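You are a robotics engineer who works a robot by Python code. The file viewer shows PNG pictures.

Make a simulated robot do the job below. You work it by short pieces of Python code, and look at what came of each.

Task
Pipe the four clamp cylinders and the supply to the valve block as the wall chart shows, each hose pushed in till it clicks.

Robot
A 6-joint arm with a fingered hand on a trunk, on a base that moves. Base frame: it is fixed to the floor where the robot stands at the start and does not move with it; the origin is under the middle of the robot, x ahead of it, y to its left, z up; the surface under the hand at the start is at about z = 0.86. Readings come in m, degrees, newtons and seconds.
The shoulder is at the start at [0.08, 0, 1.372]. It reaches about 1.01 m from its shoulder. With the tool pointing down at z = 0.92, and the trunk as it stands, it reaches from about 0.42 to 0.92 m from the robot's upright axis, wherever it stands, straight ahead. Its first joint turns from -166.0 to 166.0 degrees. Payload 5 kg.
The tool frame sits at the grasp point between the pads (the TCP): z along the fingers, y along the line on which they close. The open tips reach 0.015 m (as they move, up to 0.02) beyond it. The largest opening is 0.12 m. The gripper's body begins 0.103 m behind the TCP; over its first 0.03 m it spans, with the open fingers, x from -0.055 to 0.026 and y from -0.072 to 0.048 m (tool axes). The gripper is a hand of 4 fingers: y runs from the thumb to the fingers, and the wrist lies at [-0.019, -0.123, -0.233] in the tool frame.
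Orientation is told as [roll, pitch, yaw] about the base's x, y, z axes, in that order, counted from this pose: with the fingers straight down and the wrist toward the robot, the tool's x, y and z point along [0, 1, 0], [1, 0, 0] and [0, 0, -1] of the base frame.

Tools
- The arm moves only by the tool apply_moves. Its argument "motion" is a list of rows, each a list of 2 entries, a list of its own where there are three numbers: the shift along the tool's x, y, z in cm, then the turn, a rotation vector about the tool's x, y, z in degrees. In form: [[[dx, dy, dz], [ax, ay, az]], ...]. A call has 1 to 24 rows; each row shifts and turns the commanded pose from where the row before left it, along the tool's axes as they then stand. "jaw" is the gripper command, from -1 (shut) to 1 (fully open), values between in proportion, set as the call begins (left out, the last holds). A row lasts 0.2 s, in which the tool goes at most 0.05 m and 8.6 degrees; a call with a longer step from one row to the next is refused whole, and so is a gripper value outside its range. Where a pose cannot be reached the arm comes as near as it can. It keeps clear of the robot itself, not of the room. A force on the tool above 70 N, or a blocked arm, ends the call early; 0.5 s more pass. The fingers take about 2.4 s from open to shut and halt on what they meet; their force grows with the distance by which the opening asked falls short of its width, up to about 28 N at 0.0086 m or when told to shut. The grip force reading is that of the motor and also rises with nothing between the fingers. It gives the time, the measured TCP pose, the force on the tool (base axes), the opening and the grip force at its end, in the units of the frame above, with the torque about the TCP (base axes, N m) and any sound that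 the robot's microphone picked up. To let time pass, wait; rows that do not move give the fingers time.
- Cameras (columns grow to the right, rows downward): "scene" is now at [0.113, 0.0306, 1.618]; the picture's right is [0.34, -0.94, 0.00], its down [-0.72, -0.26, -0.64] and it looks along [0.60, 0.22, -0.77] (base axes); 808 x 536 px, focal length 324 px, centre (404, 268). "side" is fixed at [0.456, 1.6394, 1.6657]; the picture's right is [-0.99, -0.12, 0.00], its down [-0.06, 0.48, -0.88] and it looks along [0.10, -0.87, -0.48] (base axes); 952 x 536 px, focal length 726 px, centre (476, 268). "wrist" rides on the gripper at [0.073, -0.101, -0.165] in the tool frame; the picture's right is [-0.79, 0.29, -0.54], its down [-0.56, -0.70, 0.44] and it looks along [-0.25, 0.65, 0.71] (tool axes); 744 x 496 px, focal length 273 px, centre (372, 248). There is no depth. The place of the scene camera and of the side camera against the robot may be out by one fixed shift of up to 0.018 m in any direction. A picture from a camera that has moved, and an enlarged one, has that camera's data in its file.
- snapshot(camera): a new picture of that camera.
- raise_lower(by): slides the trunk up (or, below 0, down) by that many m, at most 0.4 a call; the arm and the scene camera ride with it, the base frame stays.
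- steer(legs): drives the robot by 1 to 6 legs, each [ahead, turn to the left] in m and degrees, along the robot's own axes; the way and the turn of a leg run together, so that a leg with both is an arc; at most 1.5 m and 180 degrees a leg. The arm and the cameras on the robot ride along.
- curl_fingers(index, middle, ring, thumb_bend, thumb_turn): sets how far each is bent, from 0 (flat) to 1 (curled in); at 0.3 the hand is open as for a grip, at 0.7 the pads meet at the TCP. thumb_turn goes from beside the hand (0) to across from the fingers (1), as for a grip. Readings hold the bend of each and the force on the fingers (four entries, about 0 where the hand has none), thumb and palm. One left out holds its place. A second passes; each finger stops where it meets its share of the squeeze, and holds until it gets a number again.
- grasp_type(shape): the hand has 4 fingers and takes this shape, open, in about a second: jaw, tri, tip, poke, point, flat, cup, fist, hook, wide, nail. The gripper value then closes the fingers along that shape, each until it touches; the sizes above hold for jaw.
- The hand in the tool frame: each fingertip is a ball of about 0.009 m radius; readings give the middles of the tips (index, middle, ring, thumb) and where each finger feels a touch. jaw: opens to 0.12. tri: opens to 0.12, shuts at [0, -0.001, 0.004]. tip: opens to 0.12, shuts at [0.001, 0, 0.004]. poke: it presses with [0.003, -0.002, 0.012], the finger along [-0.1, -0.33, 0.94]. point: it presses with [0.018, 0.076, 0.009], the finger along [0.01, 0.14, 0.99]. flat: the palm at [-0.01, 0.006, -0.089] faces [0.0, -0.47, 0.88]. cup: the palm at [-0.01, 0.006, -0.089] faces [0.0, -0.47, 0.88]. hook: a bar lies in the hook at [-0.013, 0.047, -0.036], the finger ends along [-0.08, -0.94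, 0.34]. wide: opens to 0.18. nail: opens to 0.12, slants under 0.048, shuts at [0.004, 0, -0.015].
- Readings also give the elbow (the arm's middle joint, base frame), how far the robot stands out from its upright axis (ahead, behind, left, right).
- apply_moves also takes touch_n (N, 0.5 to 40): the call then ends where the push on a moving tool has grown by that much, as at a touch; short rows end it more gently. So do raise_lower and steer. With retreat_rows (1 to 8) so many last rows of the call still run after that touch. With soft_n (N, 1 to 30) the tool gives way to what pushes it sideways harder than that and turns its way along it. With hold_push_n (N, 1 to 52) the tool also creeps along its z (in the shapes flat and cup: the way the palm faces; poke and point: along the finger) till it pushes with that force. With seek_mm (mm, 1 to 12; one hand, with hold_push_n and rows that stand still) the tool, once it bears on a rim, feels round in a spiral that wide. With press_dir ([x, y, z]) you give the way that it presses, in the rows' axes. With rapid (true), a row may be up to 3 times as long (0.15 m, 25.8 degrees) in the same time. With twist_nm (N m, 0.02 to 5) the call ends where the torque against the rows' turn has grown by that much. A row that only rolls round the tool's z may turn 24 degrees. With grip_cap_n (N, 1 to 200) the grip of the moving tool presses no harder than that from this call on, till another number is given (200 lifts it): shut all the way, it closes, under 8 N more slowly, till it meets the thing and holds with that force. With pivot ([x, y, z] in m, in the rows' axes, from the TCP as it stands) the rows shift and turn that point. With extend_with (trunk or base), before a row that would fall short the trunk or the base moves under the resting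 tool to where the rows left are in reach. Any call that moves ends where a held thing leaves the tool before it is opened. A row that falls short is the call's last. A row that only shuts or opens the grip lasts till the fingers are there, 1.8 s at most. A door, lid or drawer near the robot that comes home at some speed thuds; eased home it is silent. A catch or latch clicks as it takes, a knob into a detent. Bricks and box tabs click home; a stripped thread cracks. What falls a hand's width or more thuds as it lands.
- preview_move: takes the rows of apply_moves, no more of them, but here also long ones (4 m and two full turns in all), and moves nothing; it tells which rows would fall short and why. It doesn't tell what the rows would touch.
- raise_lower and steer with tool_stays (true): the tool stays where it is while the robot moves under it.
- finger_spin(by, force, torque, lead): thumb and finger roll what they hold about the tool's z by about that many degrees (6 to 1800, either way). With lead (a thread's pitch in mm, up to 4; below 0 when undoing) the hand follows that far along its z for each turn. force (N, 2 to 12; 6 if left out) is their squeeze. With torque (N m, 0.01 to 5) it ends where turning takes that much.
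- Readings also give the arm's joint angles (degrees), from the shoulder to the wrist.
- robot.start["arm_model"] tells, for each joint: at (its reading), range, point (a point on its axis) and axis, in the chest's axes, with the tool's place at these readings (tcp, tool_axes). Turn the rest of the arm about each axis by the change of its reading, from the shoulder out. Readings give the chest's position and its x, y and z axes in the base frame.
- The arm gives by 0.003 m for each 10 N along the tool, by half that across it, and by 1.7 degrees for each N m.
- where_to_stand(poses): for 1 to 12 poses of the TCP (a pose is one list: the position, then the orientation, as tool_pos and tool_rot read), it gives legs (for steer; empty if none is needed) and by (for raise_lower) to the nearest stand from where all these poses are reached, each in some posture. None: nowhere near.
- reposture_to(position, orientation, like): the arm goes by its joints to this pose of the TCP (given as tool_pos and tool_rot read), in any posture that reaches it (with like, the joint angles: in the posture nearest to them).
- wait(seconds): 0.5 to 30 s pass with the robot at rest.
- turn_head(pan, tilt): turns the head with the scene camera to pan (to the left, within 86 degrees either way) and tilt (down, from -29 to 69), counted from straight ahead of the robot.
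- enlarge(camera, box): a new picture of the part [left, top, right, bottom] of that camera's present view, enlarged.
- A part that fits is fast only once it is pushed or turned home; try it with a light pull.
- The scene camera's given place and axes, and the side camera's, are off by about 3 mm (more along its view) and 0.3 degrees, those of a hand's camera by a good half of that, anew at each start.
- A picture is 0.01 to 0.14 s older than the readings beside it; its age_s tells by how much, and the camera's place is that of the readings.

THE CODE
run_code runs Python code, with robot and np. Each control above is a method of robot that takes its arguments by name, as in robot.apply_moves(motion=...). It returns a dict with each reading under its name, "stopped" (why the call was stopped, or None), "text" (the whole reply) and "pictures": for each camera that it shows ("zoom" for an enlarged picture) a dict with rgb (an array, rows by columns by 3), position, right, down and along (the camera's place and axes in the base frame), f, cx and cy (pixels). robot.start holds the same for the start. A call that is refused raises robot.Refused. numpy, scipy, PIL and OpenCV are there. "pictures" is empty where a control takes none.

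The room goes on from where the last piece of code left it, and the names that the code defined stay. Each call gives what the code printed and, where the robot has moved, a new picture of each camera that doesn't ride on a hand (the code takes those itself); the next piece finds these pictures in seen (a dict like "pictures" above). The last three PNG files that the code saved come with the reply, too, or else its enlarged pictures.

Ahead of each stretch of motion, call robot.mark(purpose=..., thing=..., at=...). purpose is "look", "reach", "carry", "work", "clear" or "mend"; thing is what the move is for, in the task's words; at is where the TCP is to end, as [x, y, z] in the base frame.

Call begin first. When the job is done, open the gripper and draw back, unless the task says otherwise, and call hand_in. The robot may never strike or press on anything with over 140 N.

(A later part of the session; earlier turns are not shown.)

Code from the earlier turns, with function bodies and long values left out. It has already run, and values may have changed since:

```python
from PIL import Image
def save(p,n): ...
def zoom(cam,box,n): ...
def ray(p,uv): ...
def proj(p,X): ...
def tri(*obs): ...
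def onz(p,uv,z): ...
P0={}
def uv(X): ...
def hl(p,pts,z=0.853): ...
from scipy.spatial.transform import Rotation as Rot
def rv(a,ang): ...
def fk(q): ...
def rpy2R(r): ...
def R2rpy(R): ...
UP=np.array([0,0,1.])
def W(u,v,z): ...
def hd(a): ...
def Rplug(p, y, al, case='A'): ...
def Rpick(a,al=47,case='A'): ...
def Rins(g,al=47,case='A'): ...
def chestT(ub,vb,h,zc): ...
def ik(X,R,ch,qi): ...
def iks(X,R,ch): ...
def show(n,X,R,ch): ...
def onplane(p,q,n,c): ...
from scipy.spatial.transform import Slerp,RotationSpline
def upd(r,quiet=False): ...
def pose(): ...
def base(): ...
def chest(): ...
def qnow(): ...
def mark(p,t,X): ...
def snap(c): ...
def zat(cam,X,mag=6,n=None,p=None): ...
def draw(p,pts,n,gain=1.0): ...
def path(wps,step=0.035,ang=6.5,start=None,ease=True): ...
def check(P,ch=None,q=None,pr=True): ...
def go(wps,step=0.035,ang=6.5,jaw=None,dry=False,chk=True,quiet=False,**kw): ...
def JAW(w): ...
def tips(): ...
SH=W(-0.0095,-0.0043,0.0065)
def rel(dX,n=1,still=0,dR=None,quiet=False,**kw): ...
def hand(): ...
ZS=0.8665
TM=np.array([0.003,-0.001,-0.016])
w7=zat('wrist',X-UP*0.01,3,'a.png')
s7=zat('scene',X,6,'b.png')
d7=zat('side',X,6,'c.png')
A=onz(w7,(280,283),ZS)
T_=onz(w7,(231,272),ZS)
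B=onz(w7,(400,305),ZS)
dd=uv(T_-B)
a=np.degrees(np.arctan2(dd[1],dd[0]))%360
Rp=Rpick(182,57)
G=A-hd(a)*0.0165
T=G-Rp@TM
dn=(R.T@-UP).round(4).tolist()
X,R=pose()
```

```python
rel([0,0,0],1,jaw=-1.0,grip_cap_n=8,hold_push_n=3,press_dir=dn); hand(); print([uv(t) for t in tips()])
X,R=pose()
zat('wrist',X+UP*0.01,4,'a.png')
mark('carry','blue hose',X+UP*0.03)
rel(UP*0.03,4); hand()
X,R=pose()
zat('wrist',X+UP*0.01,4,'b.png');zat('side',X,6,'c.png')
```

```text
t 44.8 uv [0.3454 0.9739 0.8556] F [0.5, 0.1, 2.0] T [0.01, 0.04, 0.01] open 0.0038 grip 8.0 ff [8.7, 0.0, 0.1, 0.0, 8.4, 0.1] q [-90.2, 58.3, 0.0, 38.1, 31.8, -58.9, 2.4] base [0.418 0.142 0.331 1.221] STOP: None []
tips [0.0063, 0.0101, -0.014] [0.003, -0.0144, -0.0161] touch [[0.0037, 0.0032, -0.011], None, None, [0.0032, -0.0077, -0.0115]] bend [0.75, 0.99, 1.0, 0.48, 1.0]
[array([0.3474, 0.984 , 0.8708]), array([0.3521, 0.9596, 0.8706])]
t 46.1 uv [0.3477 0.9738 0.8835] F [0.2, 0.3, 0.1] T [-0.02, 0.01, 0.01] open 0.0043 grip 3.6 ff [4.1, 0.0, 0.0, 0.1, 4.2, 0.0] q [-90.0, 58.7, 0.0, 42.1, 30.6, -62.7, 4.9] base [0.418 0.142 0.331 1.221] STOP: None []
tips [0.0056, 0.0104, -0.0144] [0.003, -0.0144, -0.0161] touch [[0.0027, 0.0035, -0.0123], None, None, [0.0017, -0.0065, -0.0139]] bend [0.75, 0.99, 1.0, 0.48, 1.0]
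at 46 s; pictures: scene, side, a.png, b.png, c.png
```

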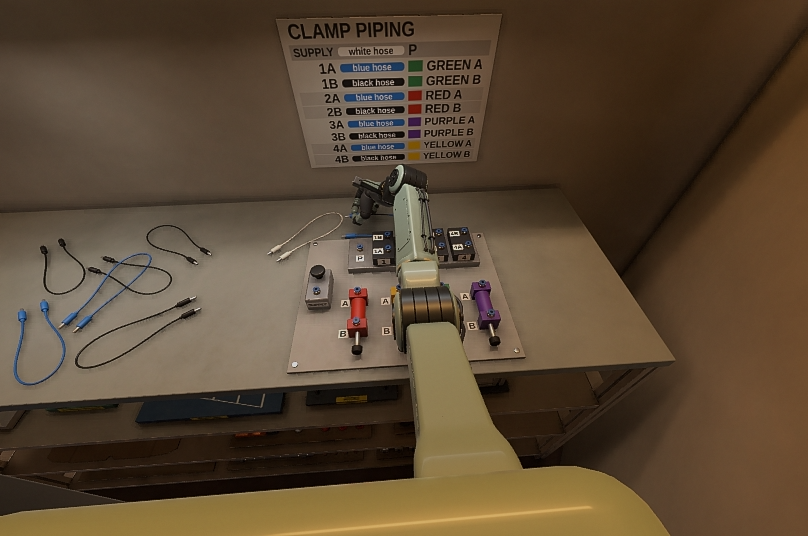

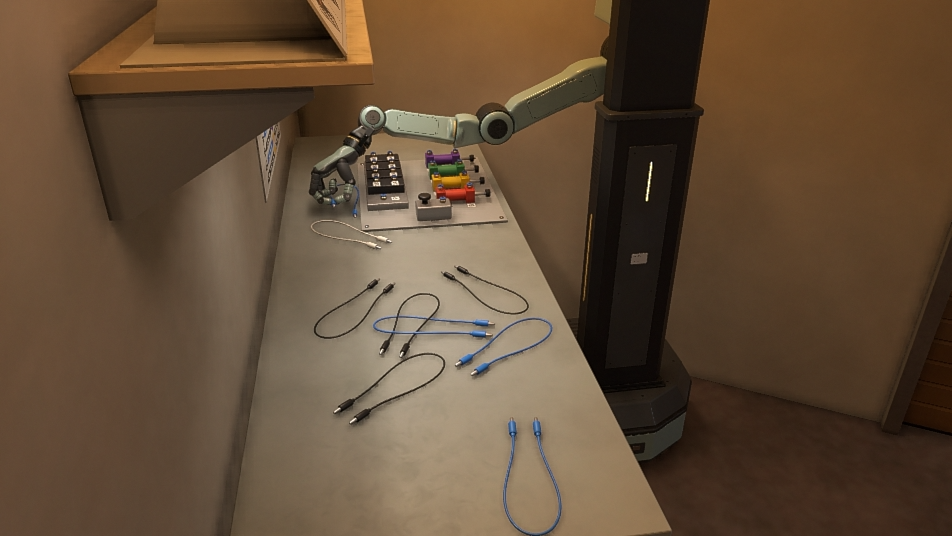

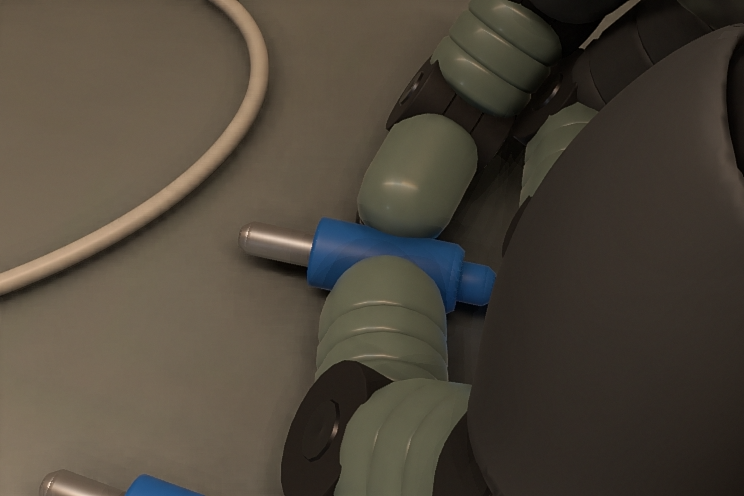

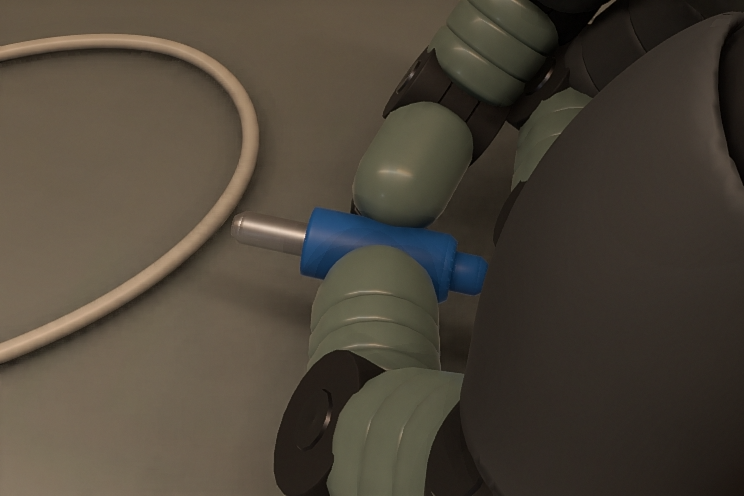

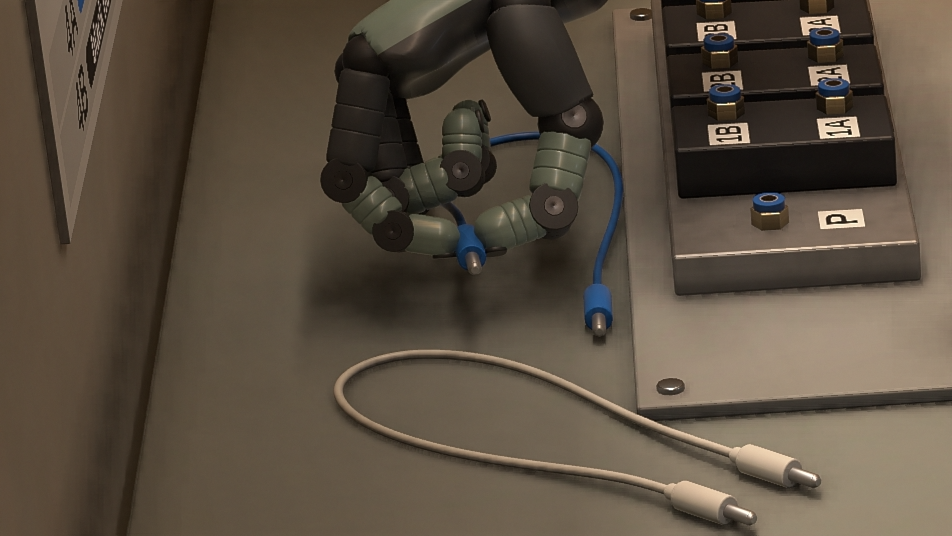

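```python
rel([0,0,0],1,still=2,jaw=-1.0,grip_cap_n=20); hand()
X,R=pose()
wa=zat('wrist',X+UP*0.01,4,'a.png');sa=zat('scene',X,6,'b.png');da=zat('side',X,6,'c.png')
```

```text
t 46.9 uv [0.3476 0.9737 0.8835] F [0.6, 0.3, 0.6] T [-0.01, 0.0, -0.04] open 0.0031 grip 9.3 ff [7.3, 0.0, 0.0, 0.0, 7.4, 0.0] q [-90.0, 58.7, 0.0, 42.0, 30.6, -62.7, 4.9] base [0.418 0.142 0.331 1.221] STOP: None []
tips [0.0056, 0.0104, -0.0144] [0.003, -0.0144, -0.0161] touch [[0.0033, 0.0035, -0.0111], None, None, [0.0017, -0.0076, -0.0131]] bend [0.75, 1.0, 1.0, 0.48, 1.0]
at 47 s; pictures: scene, side, a.png, b.png, c.png
```

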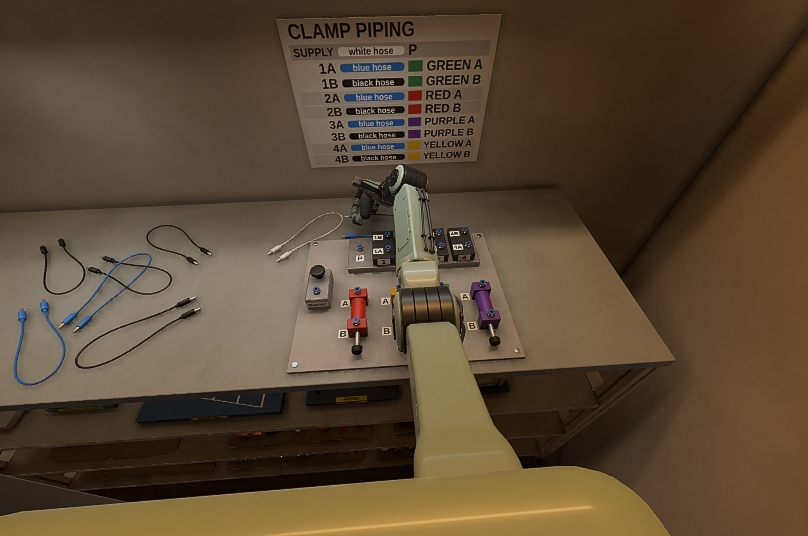

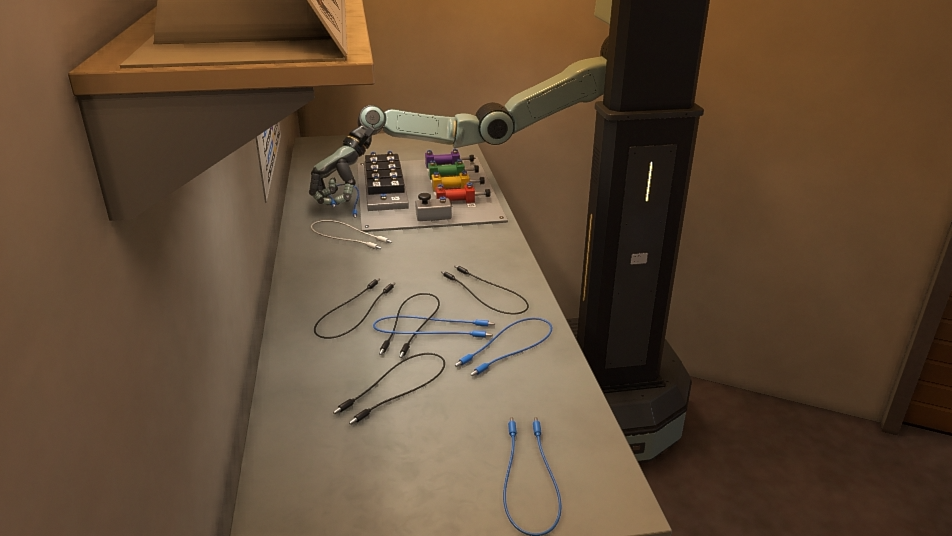

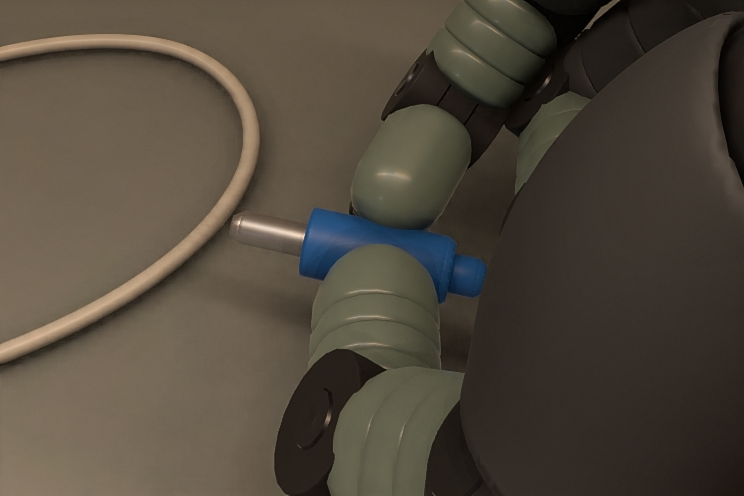

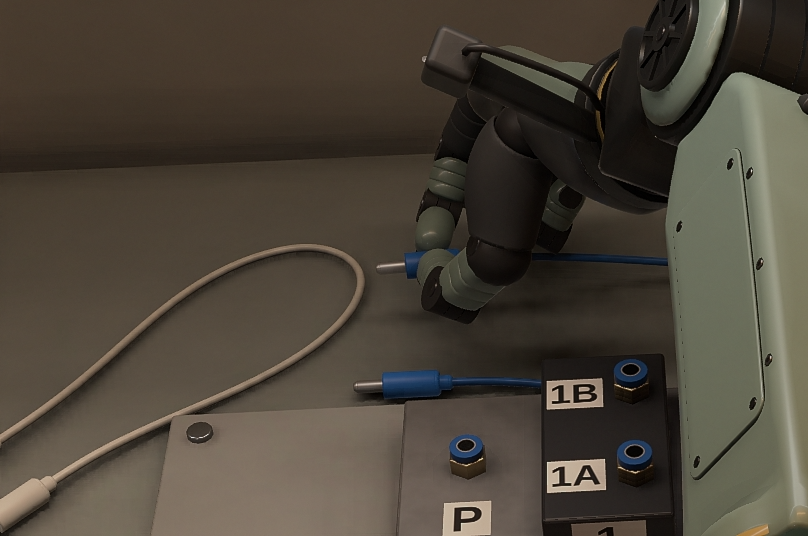

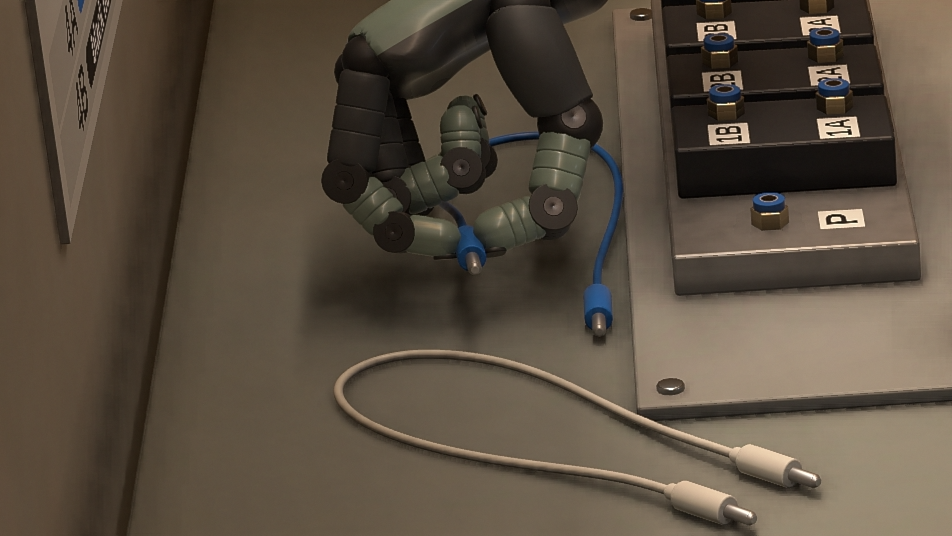

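```python
def Rmid(R1,R2,t): return Slerp([0,1],Rot.from_matrix([R1,R2]))(t).as_matrix()
AL=57
mark('carry','blue hose',W(0.17,0.70,1.17))
upd(robot.raise_lower(by=0.2)); hand()
X,R=pose(); Ri=Rins(45,AL)
zat('side',X-UP*0.1,2.5,'a.png')
P=go([(W(0.27,0.83,1.17),Rmid(R,Ri,0.4)),(W(0.17,0.70,1.17),Ri)],dry=True)
```

```text
t 49.7 uv [0.3456 0.9752 1.084 ] F [0.0, -0.3, -0.5] T [0.01, 0.02, 0.0] open 0.0031 grip 8.5 ff [7.3, 0.0, 0.1, 0.1, 7.1, 0.1] q [-90.1, 58.7, 0.0, 42.1, 30.6, -62.8, 4.9] base [0.418 0.142 0.331 1.419] STOP: None []
tips [0.0056, 0.0104, -0.0144] [0.003, -0.0144, -0.0161] touch [[0.0032, 0.0034, -0.0116], None, None, [0.0023, -0.0081, -0.0122]] bend [0.75, 1.0, 1.0, 0.48, 1.0]
rows 18 maxerr 0.0000 maxstep [ 3.  3. 11.  5.  6.  4.] qmin [-138.   31.   41.  -44.  -94.  -37.] qmax [-90.  59. 107.  31. -63.   8.] end [-138.   31.  106.  -44.  -86.  -37.] elbow min z 1.09 end elbow [0.32 0.31 1.09]
at 50 s; pictures: scene, side, a.png
```

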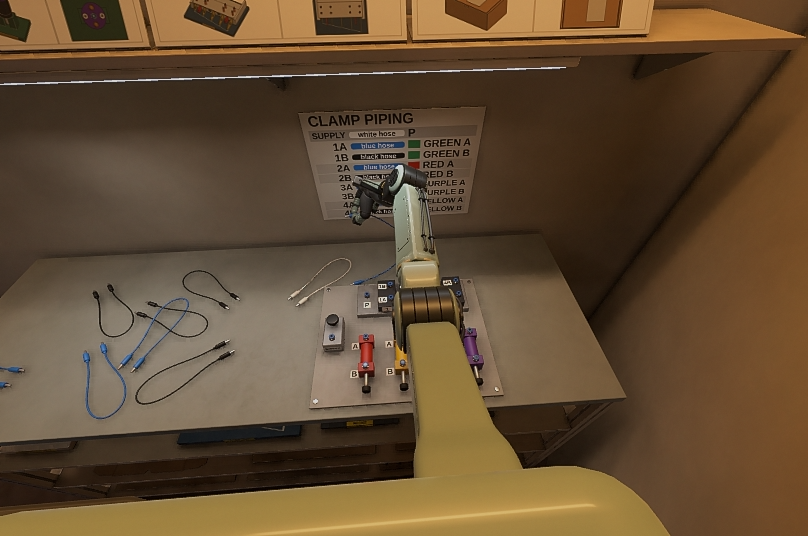

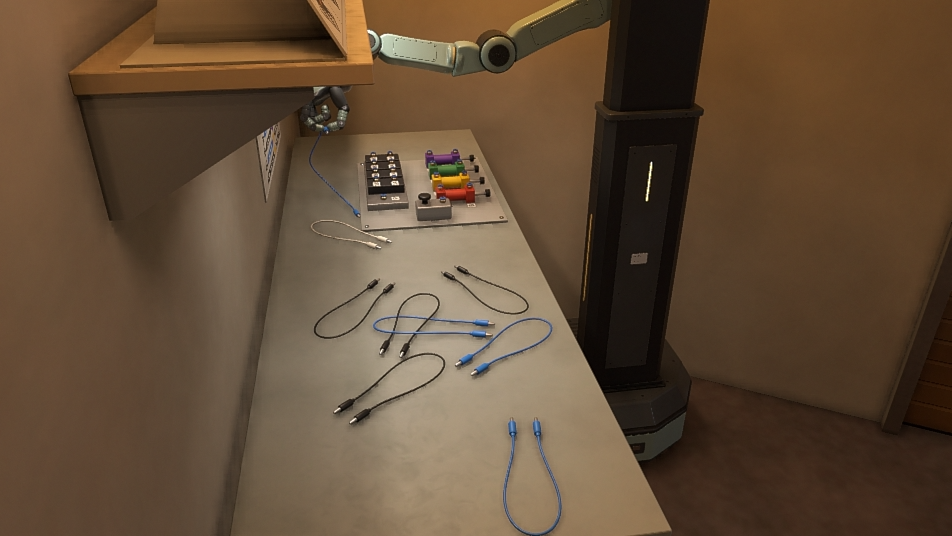

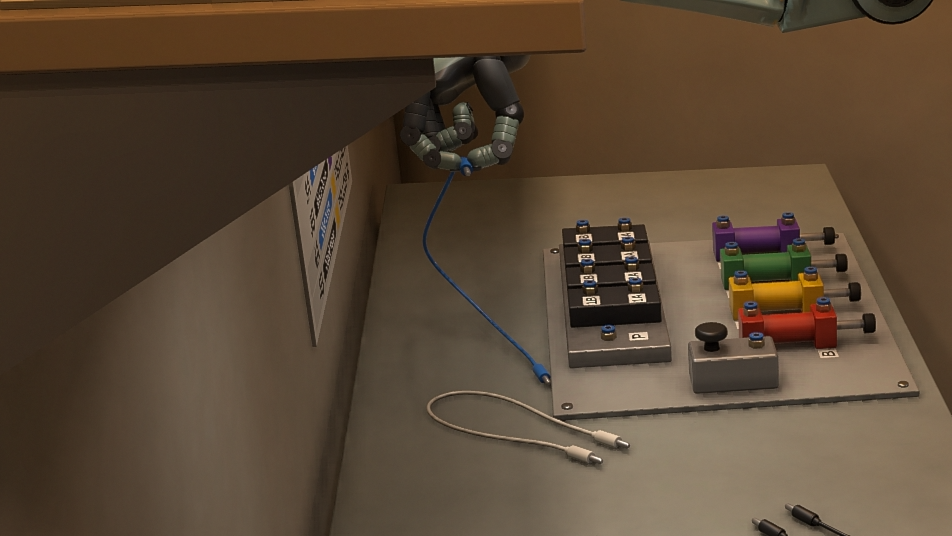

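```python
Ri=Rins(80,AL)
mark('carry','blue hose',W(0.15,0.64,1.19))
go([(W(0.29,0.85,1.18),Rmid(R,Ri,0.35)),(W(0.15,0.64,1.19),Ri)],step=0.03,ang=6); hand()
X,R=pose()
sa=zat('scene',X-UP*0.1,2.5,'a.png');da=zat('side',X-UP*0.1,2,'b.png');wa=snap('wrist');save(wa,'c.png')
```

```text
rows 21 maxerr 0.0000 maxstep [3. 3. 9. 2. 5. 4.] qmin [-131.   22.   41.   -9.  -90.  -64.] qmax [-90.  59. 128.  31. -63.   5.] end [-131.   22.  128.   -9.  -87.  -64.] elbow min z 1.06 end elbow [0.37 0.29 1.06]
t 53.7 uv [0.1927 0.6892 1.1892] F [0.1, -0.3, -0.7] T [-0.02, 0.03, 0.01] open 0.0024 grip 8.8 ff [9.7, 0.0, 0.0, 0.0, 9.1, 0.1] q [-121.5, 26.4, 0.0, 124.4, -1.4, -89.4, -50.2] base [0.418 0.142 0.331 1.42 ] STOP: None ["out of reach, approached as far as the arm can: row 18 (row 18: the arm would meet the robot's body; short by 0.021 m and 6.0 degrees)"]
tips [0.0056, 0.0088, -0.0139] [0.003, -0.0144, -0.0161] touch [[0.0017, 0.0032, -0.009], None, None, [0.0014, -0.0078, -0.0114]] bend [0.75, 1.0, 1.0, 0.48, 1.0]
at 54 s; pictures: scene, side, a.png, b.png, c.png
```

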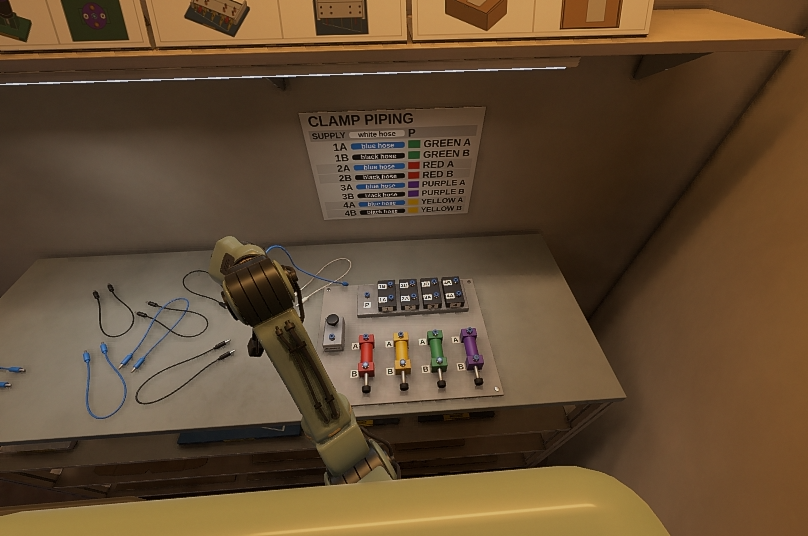

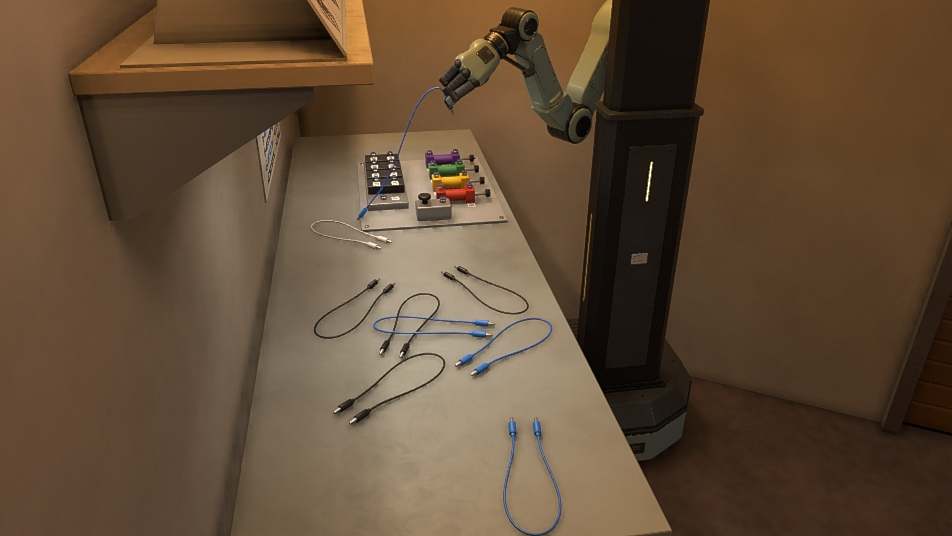

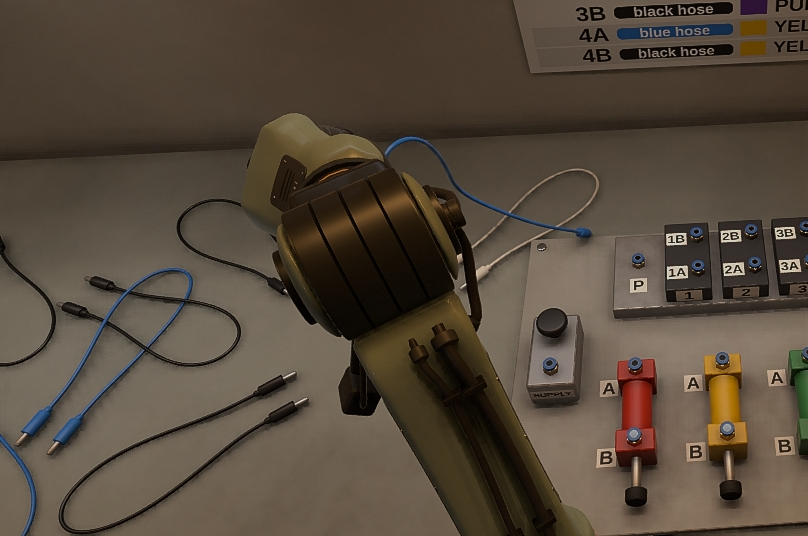

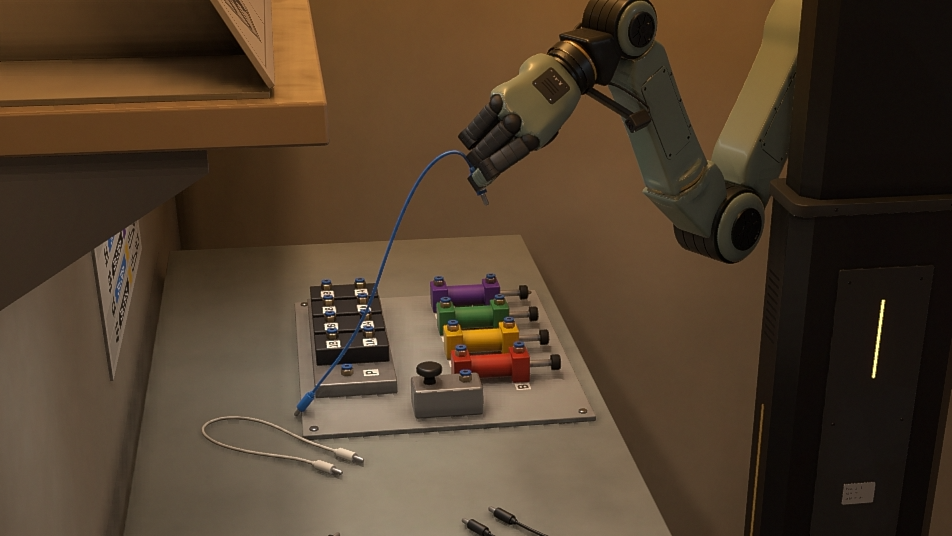

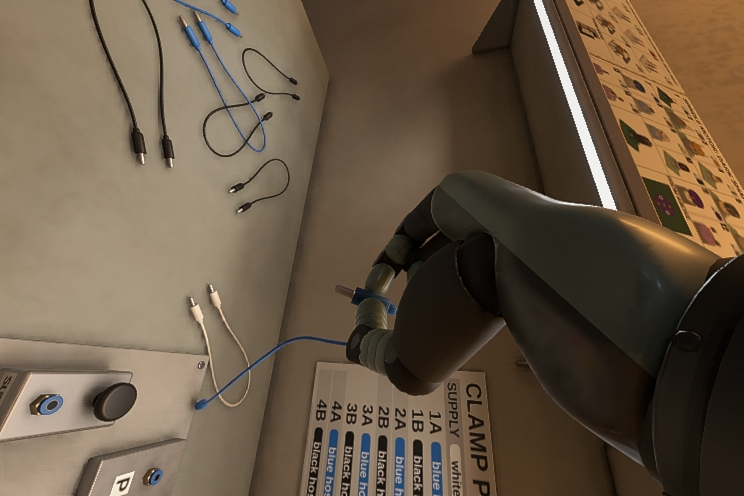

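```python
def tl(Xw): X,R=pose(); return R.T@(np.array(Xw)-X)
def wl(Xt): X,R=pose(); return X+R@np.array(Xt)
GP=np.array([0.003,-0.002,-0.012])
wa=zat('wrist',wl(GP+[0.01,0,0.007]),6,'a.png');da=zat('side',wl(GP),6,'b.png')
print(R2rpy(R),uv(R@np.array([np.sin(np.radians(AL)),0,np.cos(np.radians(AL))])))
```

```text
[-43.6  -8.7  85.3] [-0.22   -0.1641 -0.9616]
at 54 s; pictures: a.png, b.png
```

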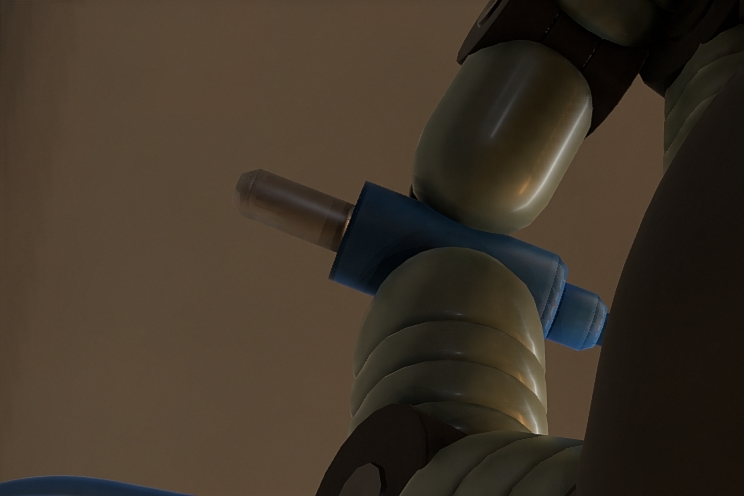

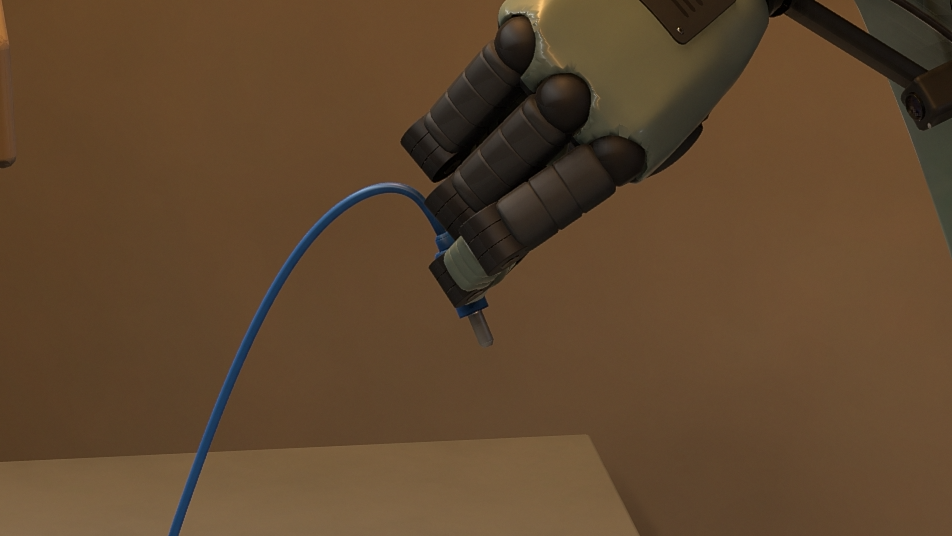

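```python
def axis(*obs):
    N=[]
    for p,a,b in obs:
        n=np.cross(ray(p,a)[1],ray(p,b)[1]); N.append(n/np.linalg.norm(n))
    d=np.linalg.svd(np.array(N))[2][-1]
    p,a,b=obs[0]
    if d@(ray(p,a)[1]-ray(p,b)[1])<0: d=-d
    return d
def shp(p,s=None):
    q=dict(p); q['position']=np.array(p['position'])+(SH if s is None else s); return q
X,R=pose()
ax=axis((wa,(236,189),(549,304)),(da,(488,347),(444,240))); at=R.T@ax; print(uv(ax),at,np.degrees(np.arctan2(at[0],at[2])),np.degrees(np.arcsin(at[1])))
for a,b in [((236,189),(488,347)),((347,231),(474,311))]:
    x,e=tri((wa,a),(shp(da),b)); print(tl(x),e)
```

```text
[-0.2624 -0.3413 -0.9026] [ 0.9268 -0.0144  0.3752] 67.95816893858687 -0.8247586094985359
[ 0.0291 -0.0019 -0.0001] [0.6, 0.6]
[ 0.0158 -0.002  -0.0057] [0.9, 0.9]
at 54 s; pictures: none, as the robot has not moved
```

```python
mark('carry','blue hose',W(0.05,0.69,1.235))
upd(robot.raise_lower(by=0.045),True)
upd(robot.steer(legs=[[-0.14,0]])); hand()
X,R=pose()
wa=zat('wrist',wl(GP+[0.01,0,0.007]),6,'a.png');da=zat('side',X-UP*0.18,2,'b.png')
```

```text
t 57.1 uv [0.0517 0.6889 1.234 ] F [0.1, 0.6, 0.5] T [-0.03, 0.0, -0.04] open 0.0024 grip 8.5 ff [9.7, 0.1, 0.0, 0.1, 9.3, 0.1] q [-121.6, 26.3, 0.0, 124.5, -1.4, -89.4, -50.1] base [ 0.282  0.147 -0.169  1.466] STOP: None []
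tips [0.0056, 0.0088, -0.0139] [0.003, -0.0144, -0.0161] touch [[0.002, 0.0029, -0.0094], None, None, [0.0018, -0.0085, -0.0101]] bend [0.75, 1.0, 1.0, 0.48, 1.0]
at 58 s; pictures: scene, side, a.png, b.png
```

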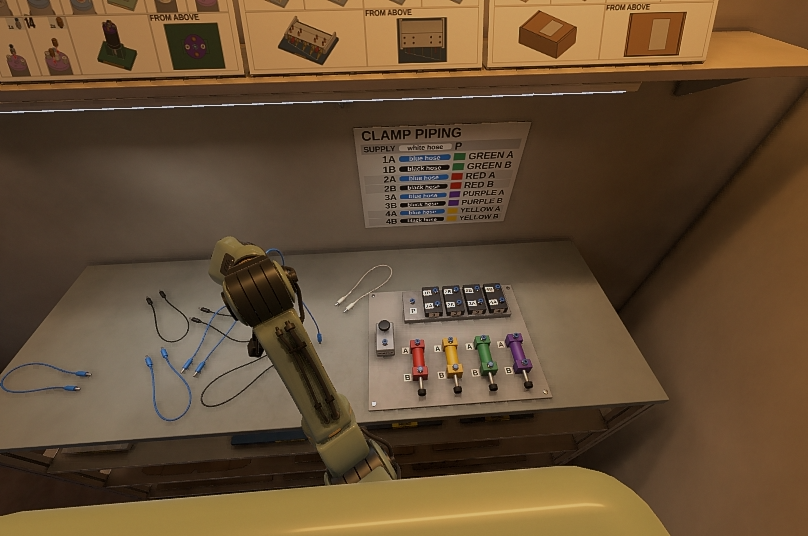

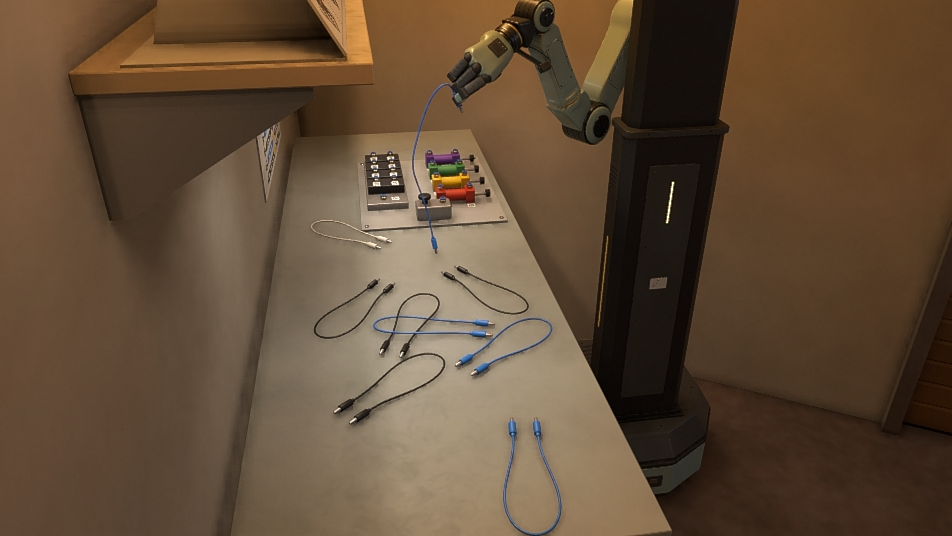

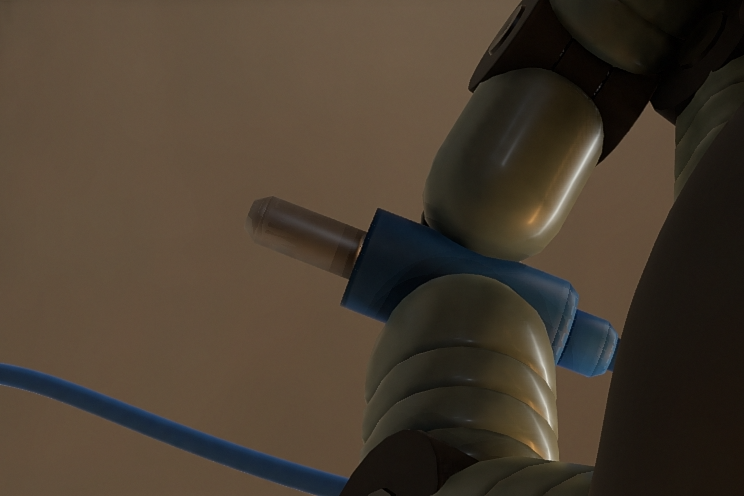

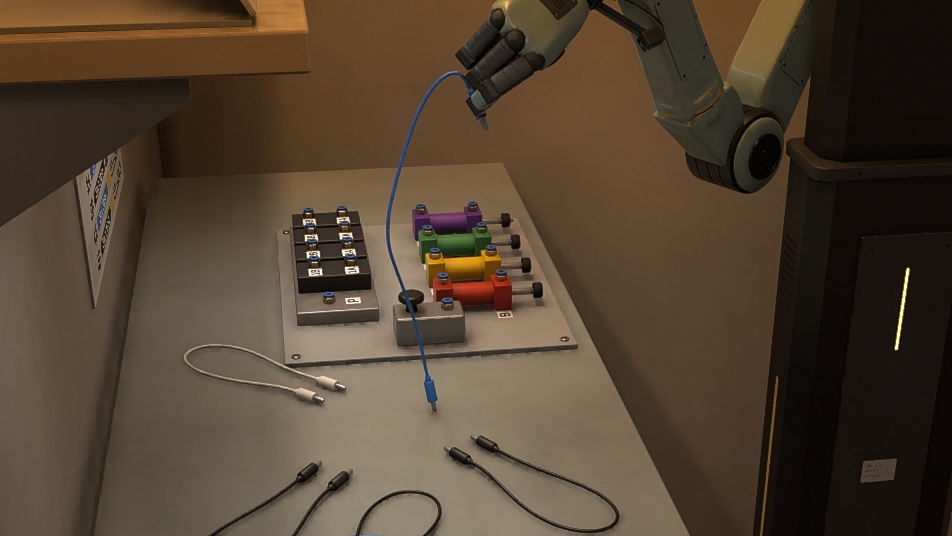

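```python
PT={k:P0[k]+SH for k in P0}
def Rfit(pt,g):
    # tool axes that make the in-hand plug axis pt point straight down, fingers heading g
    pt=np.array(pt,float)/np.linalg.norm(pt); y=np.array([0,1.,0]); y=y-pt*(y@pt); y/=np.linalg.norm(y)
    Mt=np.stack([pt,y,np.cross(pt,y)],1); yw=np.cross(UP,hd(g))*(1 if pt[0]>0 else -1); Mw=np.stack([-UP,yw,np.cross(-UP,yw)],1)
    return Mw@Mt.T
def prev(wps,**k):
    rows,P=path(wps,**k); check(P)
    for i in range(0,1):
        t=robot.preview_move(motion=rows[:24])['text'] if len(rows)<=24 else robot.preview_move(motion=path(wps,step=0.048,ang=8.4,ease=False)[0][:24])['text']
        print('preview:',t[:400])
tipT=np.array([0.0291,-0.0019,-0.0001]); pt=np.array([0.927,-0.014,0.375])
Ri=Rfit(pt,80); X,R=pose()
T=PT['YA']+UP*0.02-Ri@tipT; print(uv(T))
wps=[(W(0.25,0.685,1.18),Rmid(R,Ri,0.45)),(W(0.41,0.685,1.07),Rmid(R,Ri,0.9)),(T,Ri)]
prev(wps,step=0.03)
```

```text
[0.4661 0.6954 0.9642]
rows 20 maxerr 0.0000 maxstep [5. 3. 5. 5. 2. 7.] qmin [-122.   -2.   98.   -1.  -89. -148.] qmax [-59.  26. 135.  67. -65. -50.] end [ -59.   -0.   98.   67.  -65. -148.] elbow min z 1.06 end elbow [0.38 0.18 1.06]
preview: every row is in reach
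fingertips at the last pose, as now bent (base frame): [[0.782, -0.249, 0.966], [0.737, -0.266, 1.001], [0.738, -0.268, 1.025], [0.783, -0.273, 0.968]]
at 58 s; pictures: scene, side
```

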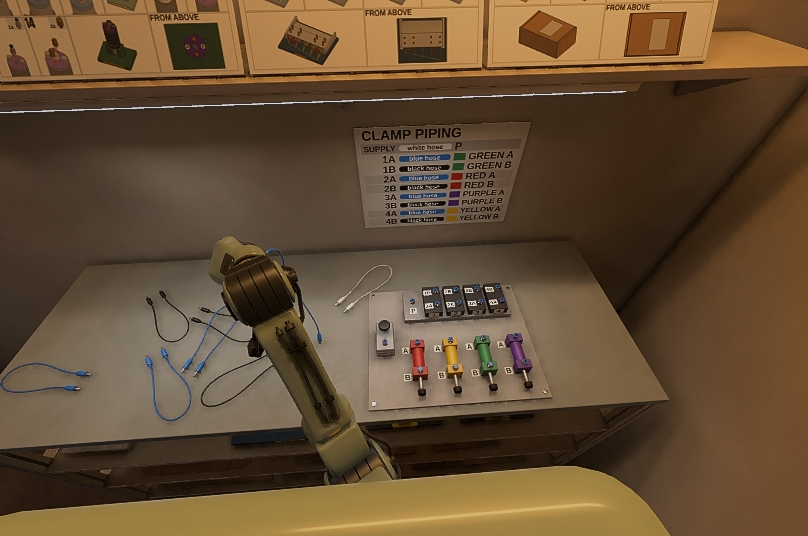

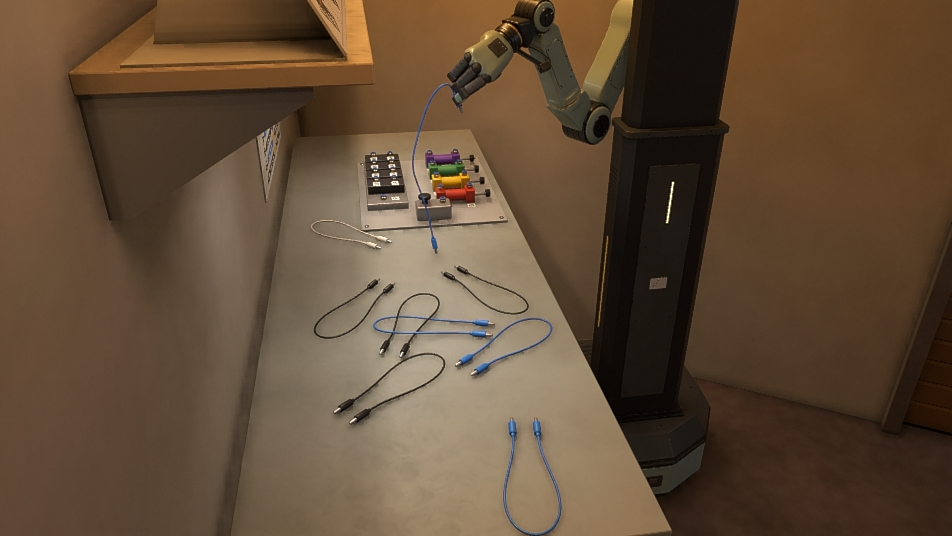

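```python
mark('carry','blue hose',T)
go(wps,step=0.03,chk=False); hand()
def views(port,w=5,scene=True):
    c=PT[port]+UP*0.015
    o={'w':zat('wrist',c,w,'a.png'),'d':zat('side',c-SH,6,'b.png')}
    if scene: o['s']=zat('scene',c-SH,6,'c.png')
    return o
o=views('YA')
```

```text
t 62.1 uv [0.4662 0.695  0.9651] F [-0.4, -0.7, 0.3] T [-0.01, 0.01, 0.04] open 0.0024 grip 9.2 ff [10.7, 0.0, 0.0, 0.0, 9.7, 0.0] q [-58.9, -0.6, 0.0, 98.6, 66.9, -64.2, -147.9] base [ 0.282  0.147 -0.169  1.465] STOP: None []
tips [0.0056, 0.0088, -0.0139] [0.0026, -0.0148, -0.0159] touch [[0.0012, 0.0032, -0.0076], None, None, [0.0019, -0.009, -0.0103]] bend [0.75, 1.0, 1.0, 0.48, 1.0]
at 62 s; pictures: scene, side, a.png, b.png, c.png
```

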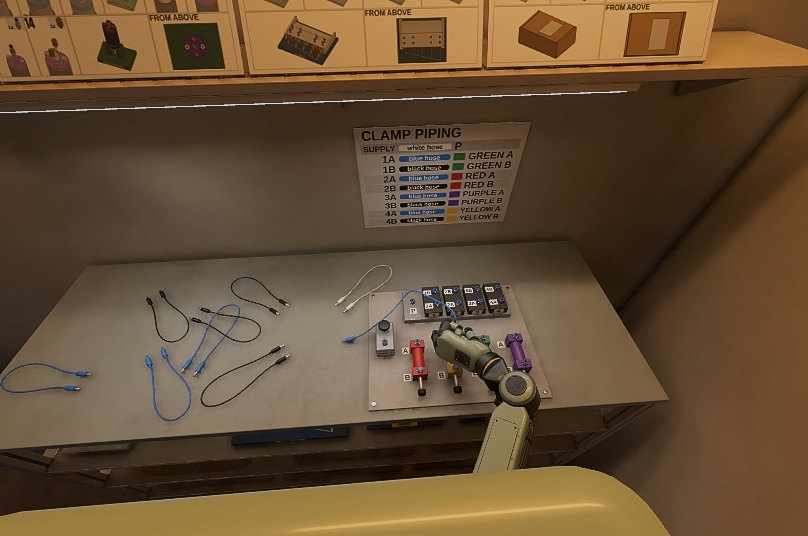

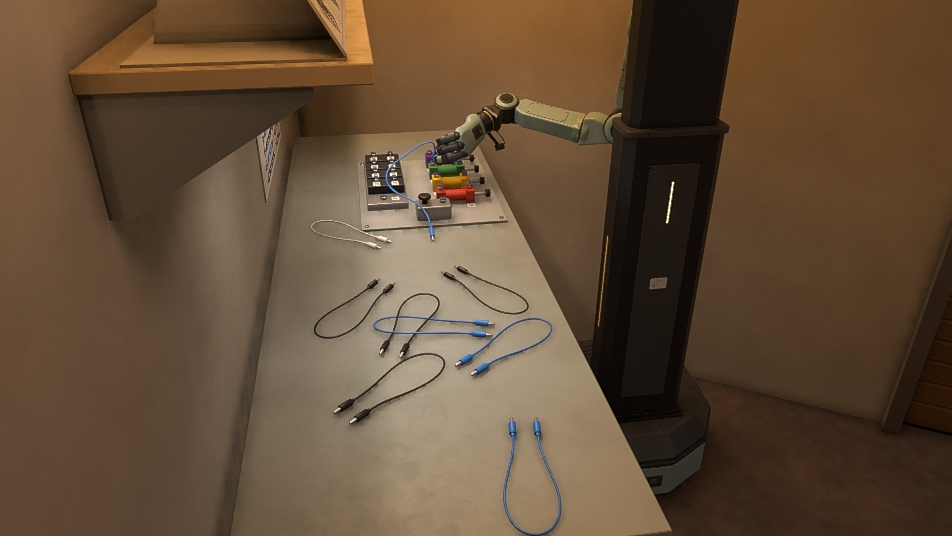

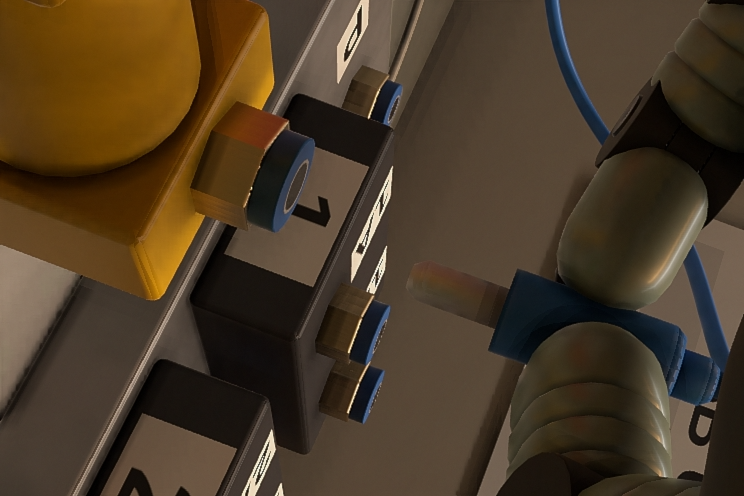

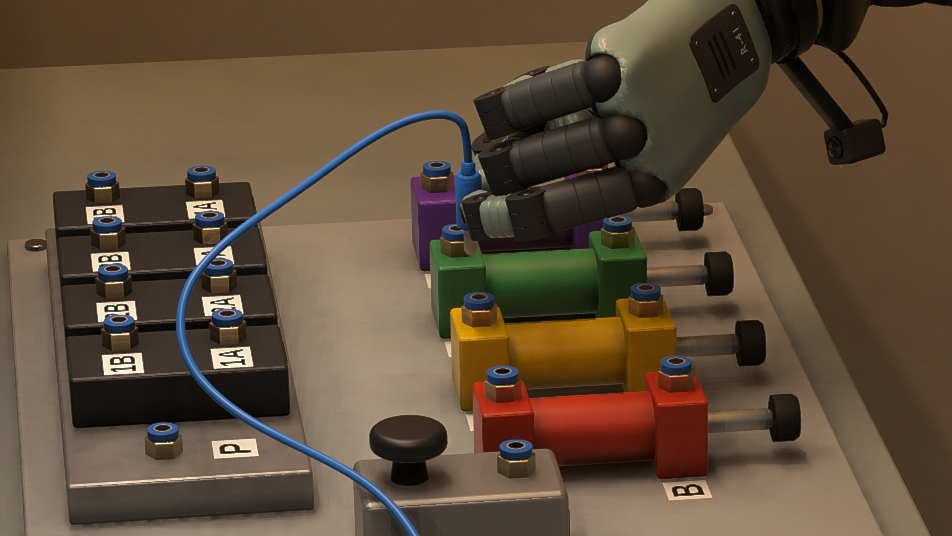

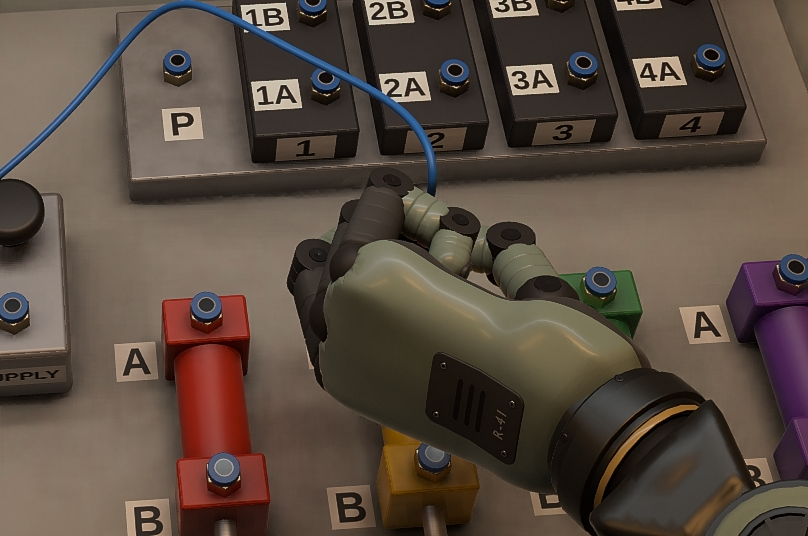

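```python
def offs(o,hw,tw,hd_,td,rw=None,rd=None,c2='d'):
    H_,e1=tri((o['w'],hw),(shp(o[c2]),hd_)); T_,e2=tri((o['w'],tw),(shp(o[c2]),td))
    print('hole',uv(H_),e1,'tip',uv(T_),e2,'tip in tool',tl(T_),'hole-tip',uv(H_-T_))
    ax=None
    if rw is not None:
        ax=axis((o['w'],tw,rw),(o[c2],td,rd)); at=pose()[1].T@ax; print('axis',uv(ax),'tool',at,'alpha %.1f'%np.degrees(np.arctan2(at[0],at[2])))
    return H_,T_,ax
H_,T_,ax=offs(o,(297,186),(408,278),(478,297),(471,256),(676,374),(467,170)); print(uv(PT['YA']))
im=Image.fromarray(o['d']['rgb'].astype(np.uint8)).crop((420,140,540,330)).resize((480,760),Image.LANCZOS); im.save('a.png')
```

```text
hole [0.4613 0.6843 0.919 ] [0.4, 0.4] tip [0.4673 0.6866 0.9382] [0.3, 0.3] tip in tool [ 0.0279 -0.003   0.0026] hole-tip [-0.006  -0.0024 -0.0193]
axis [ 0.0202 -0.0189 -0.9996] tool [ 0.932  -0.0372  0.3605] alpha 68.9
[0.4657 0.6843 0.9172]
at 62 s; pictures: a.png
```

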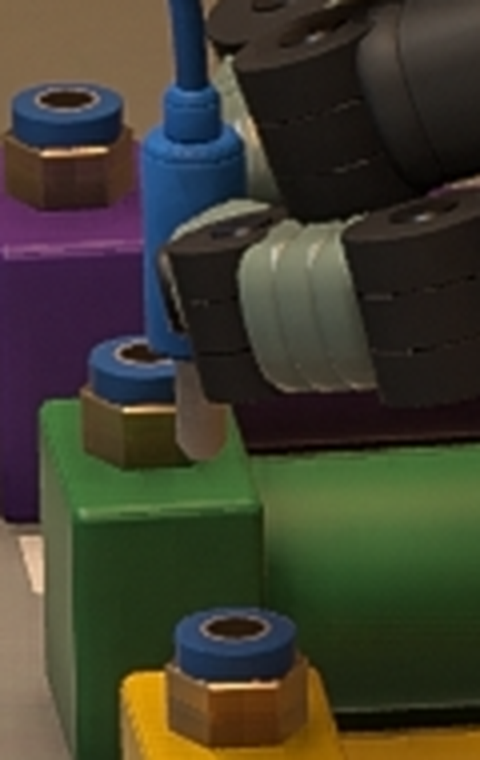

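```python
D=H_-T_; mark('carry','blue hose',pose()[0]+D+UP*0.004)
rel(D+UP*0.004,2)
o=views('YA',6,False)
def crop(p,c,n,h=60,k=4):
    x,y=[int(a) for a in proj(p,c)]; im=Image.fromarray(p['rgb'].astype(np.uint8)).crop((x-h,y-h,x+h,y+h)).resize((2*h*k,2*h*k),Image.LANCZOS); im.save(n)
    q=dict(p); q['f']=p['f']*k; q['cx']=(p['cx']-(x-h))*k; q['cy']=(p['cy']-(y-h))*k; q['rgb']=np.array(im); return q
o['d']=crop(o['d'],PT['YA']-SH+UP*0.015,'b.png')
```

```text
t 63.0 uv [0.462  0.6927 0.9481] F [0.1, 1.0, -0.3] T [-0.02, 0.02, -0.03] open 0.0024 grip 9.0 ff [10.7, 0.0, 0.1, 0.0, 9.8, 0.0] q [-59.5, -1.2, 0.0, 96.8, 67.8, -62.7, -150.1] base [ 0.282  0.147 -0.169  1.465] STOP: None []
at 63 s; pictures: scene, side, a.png, b.png
```

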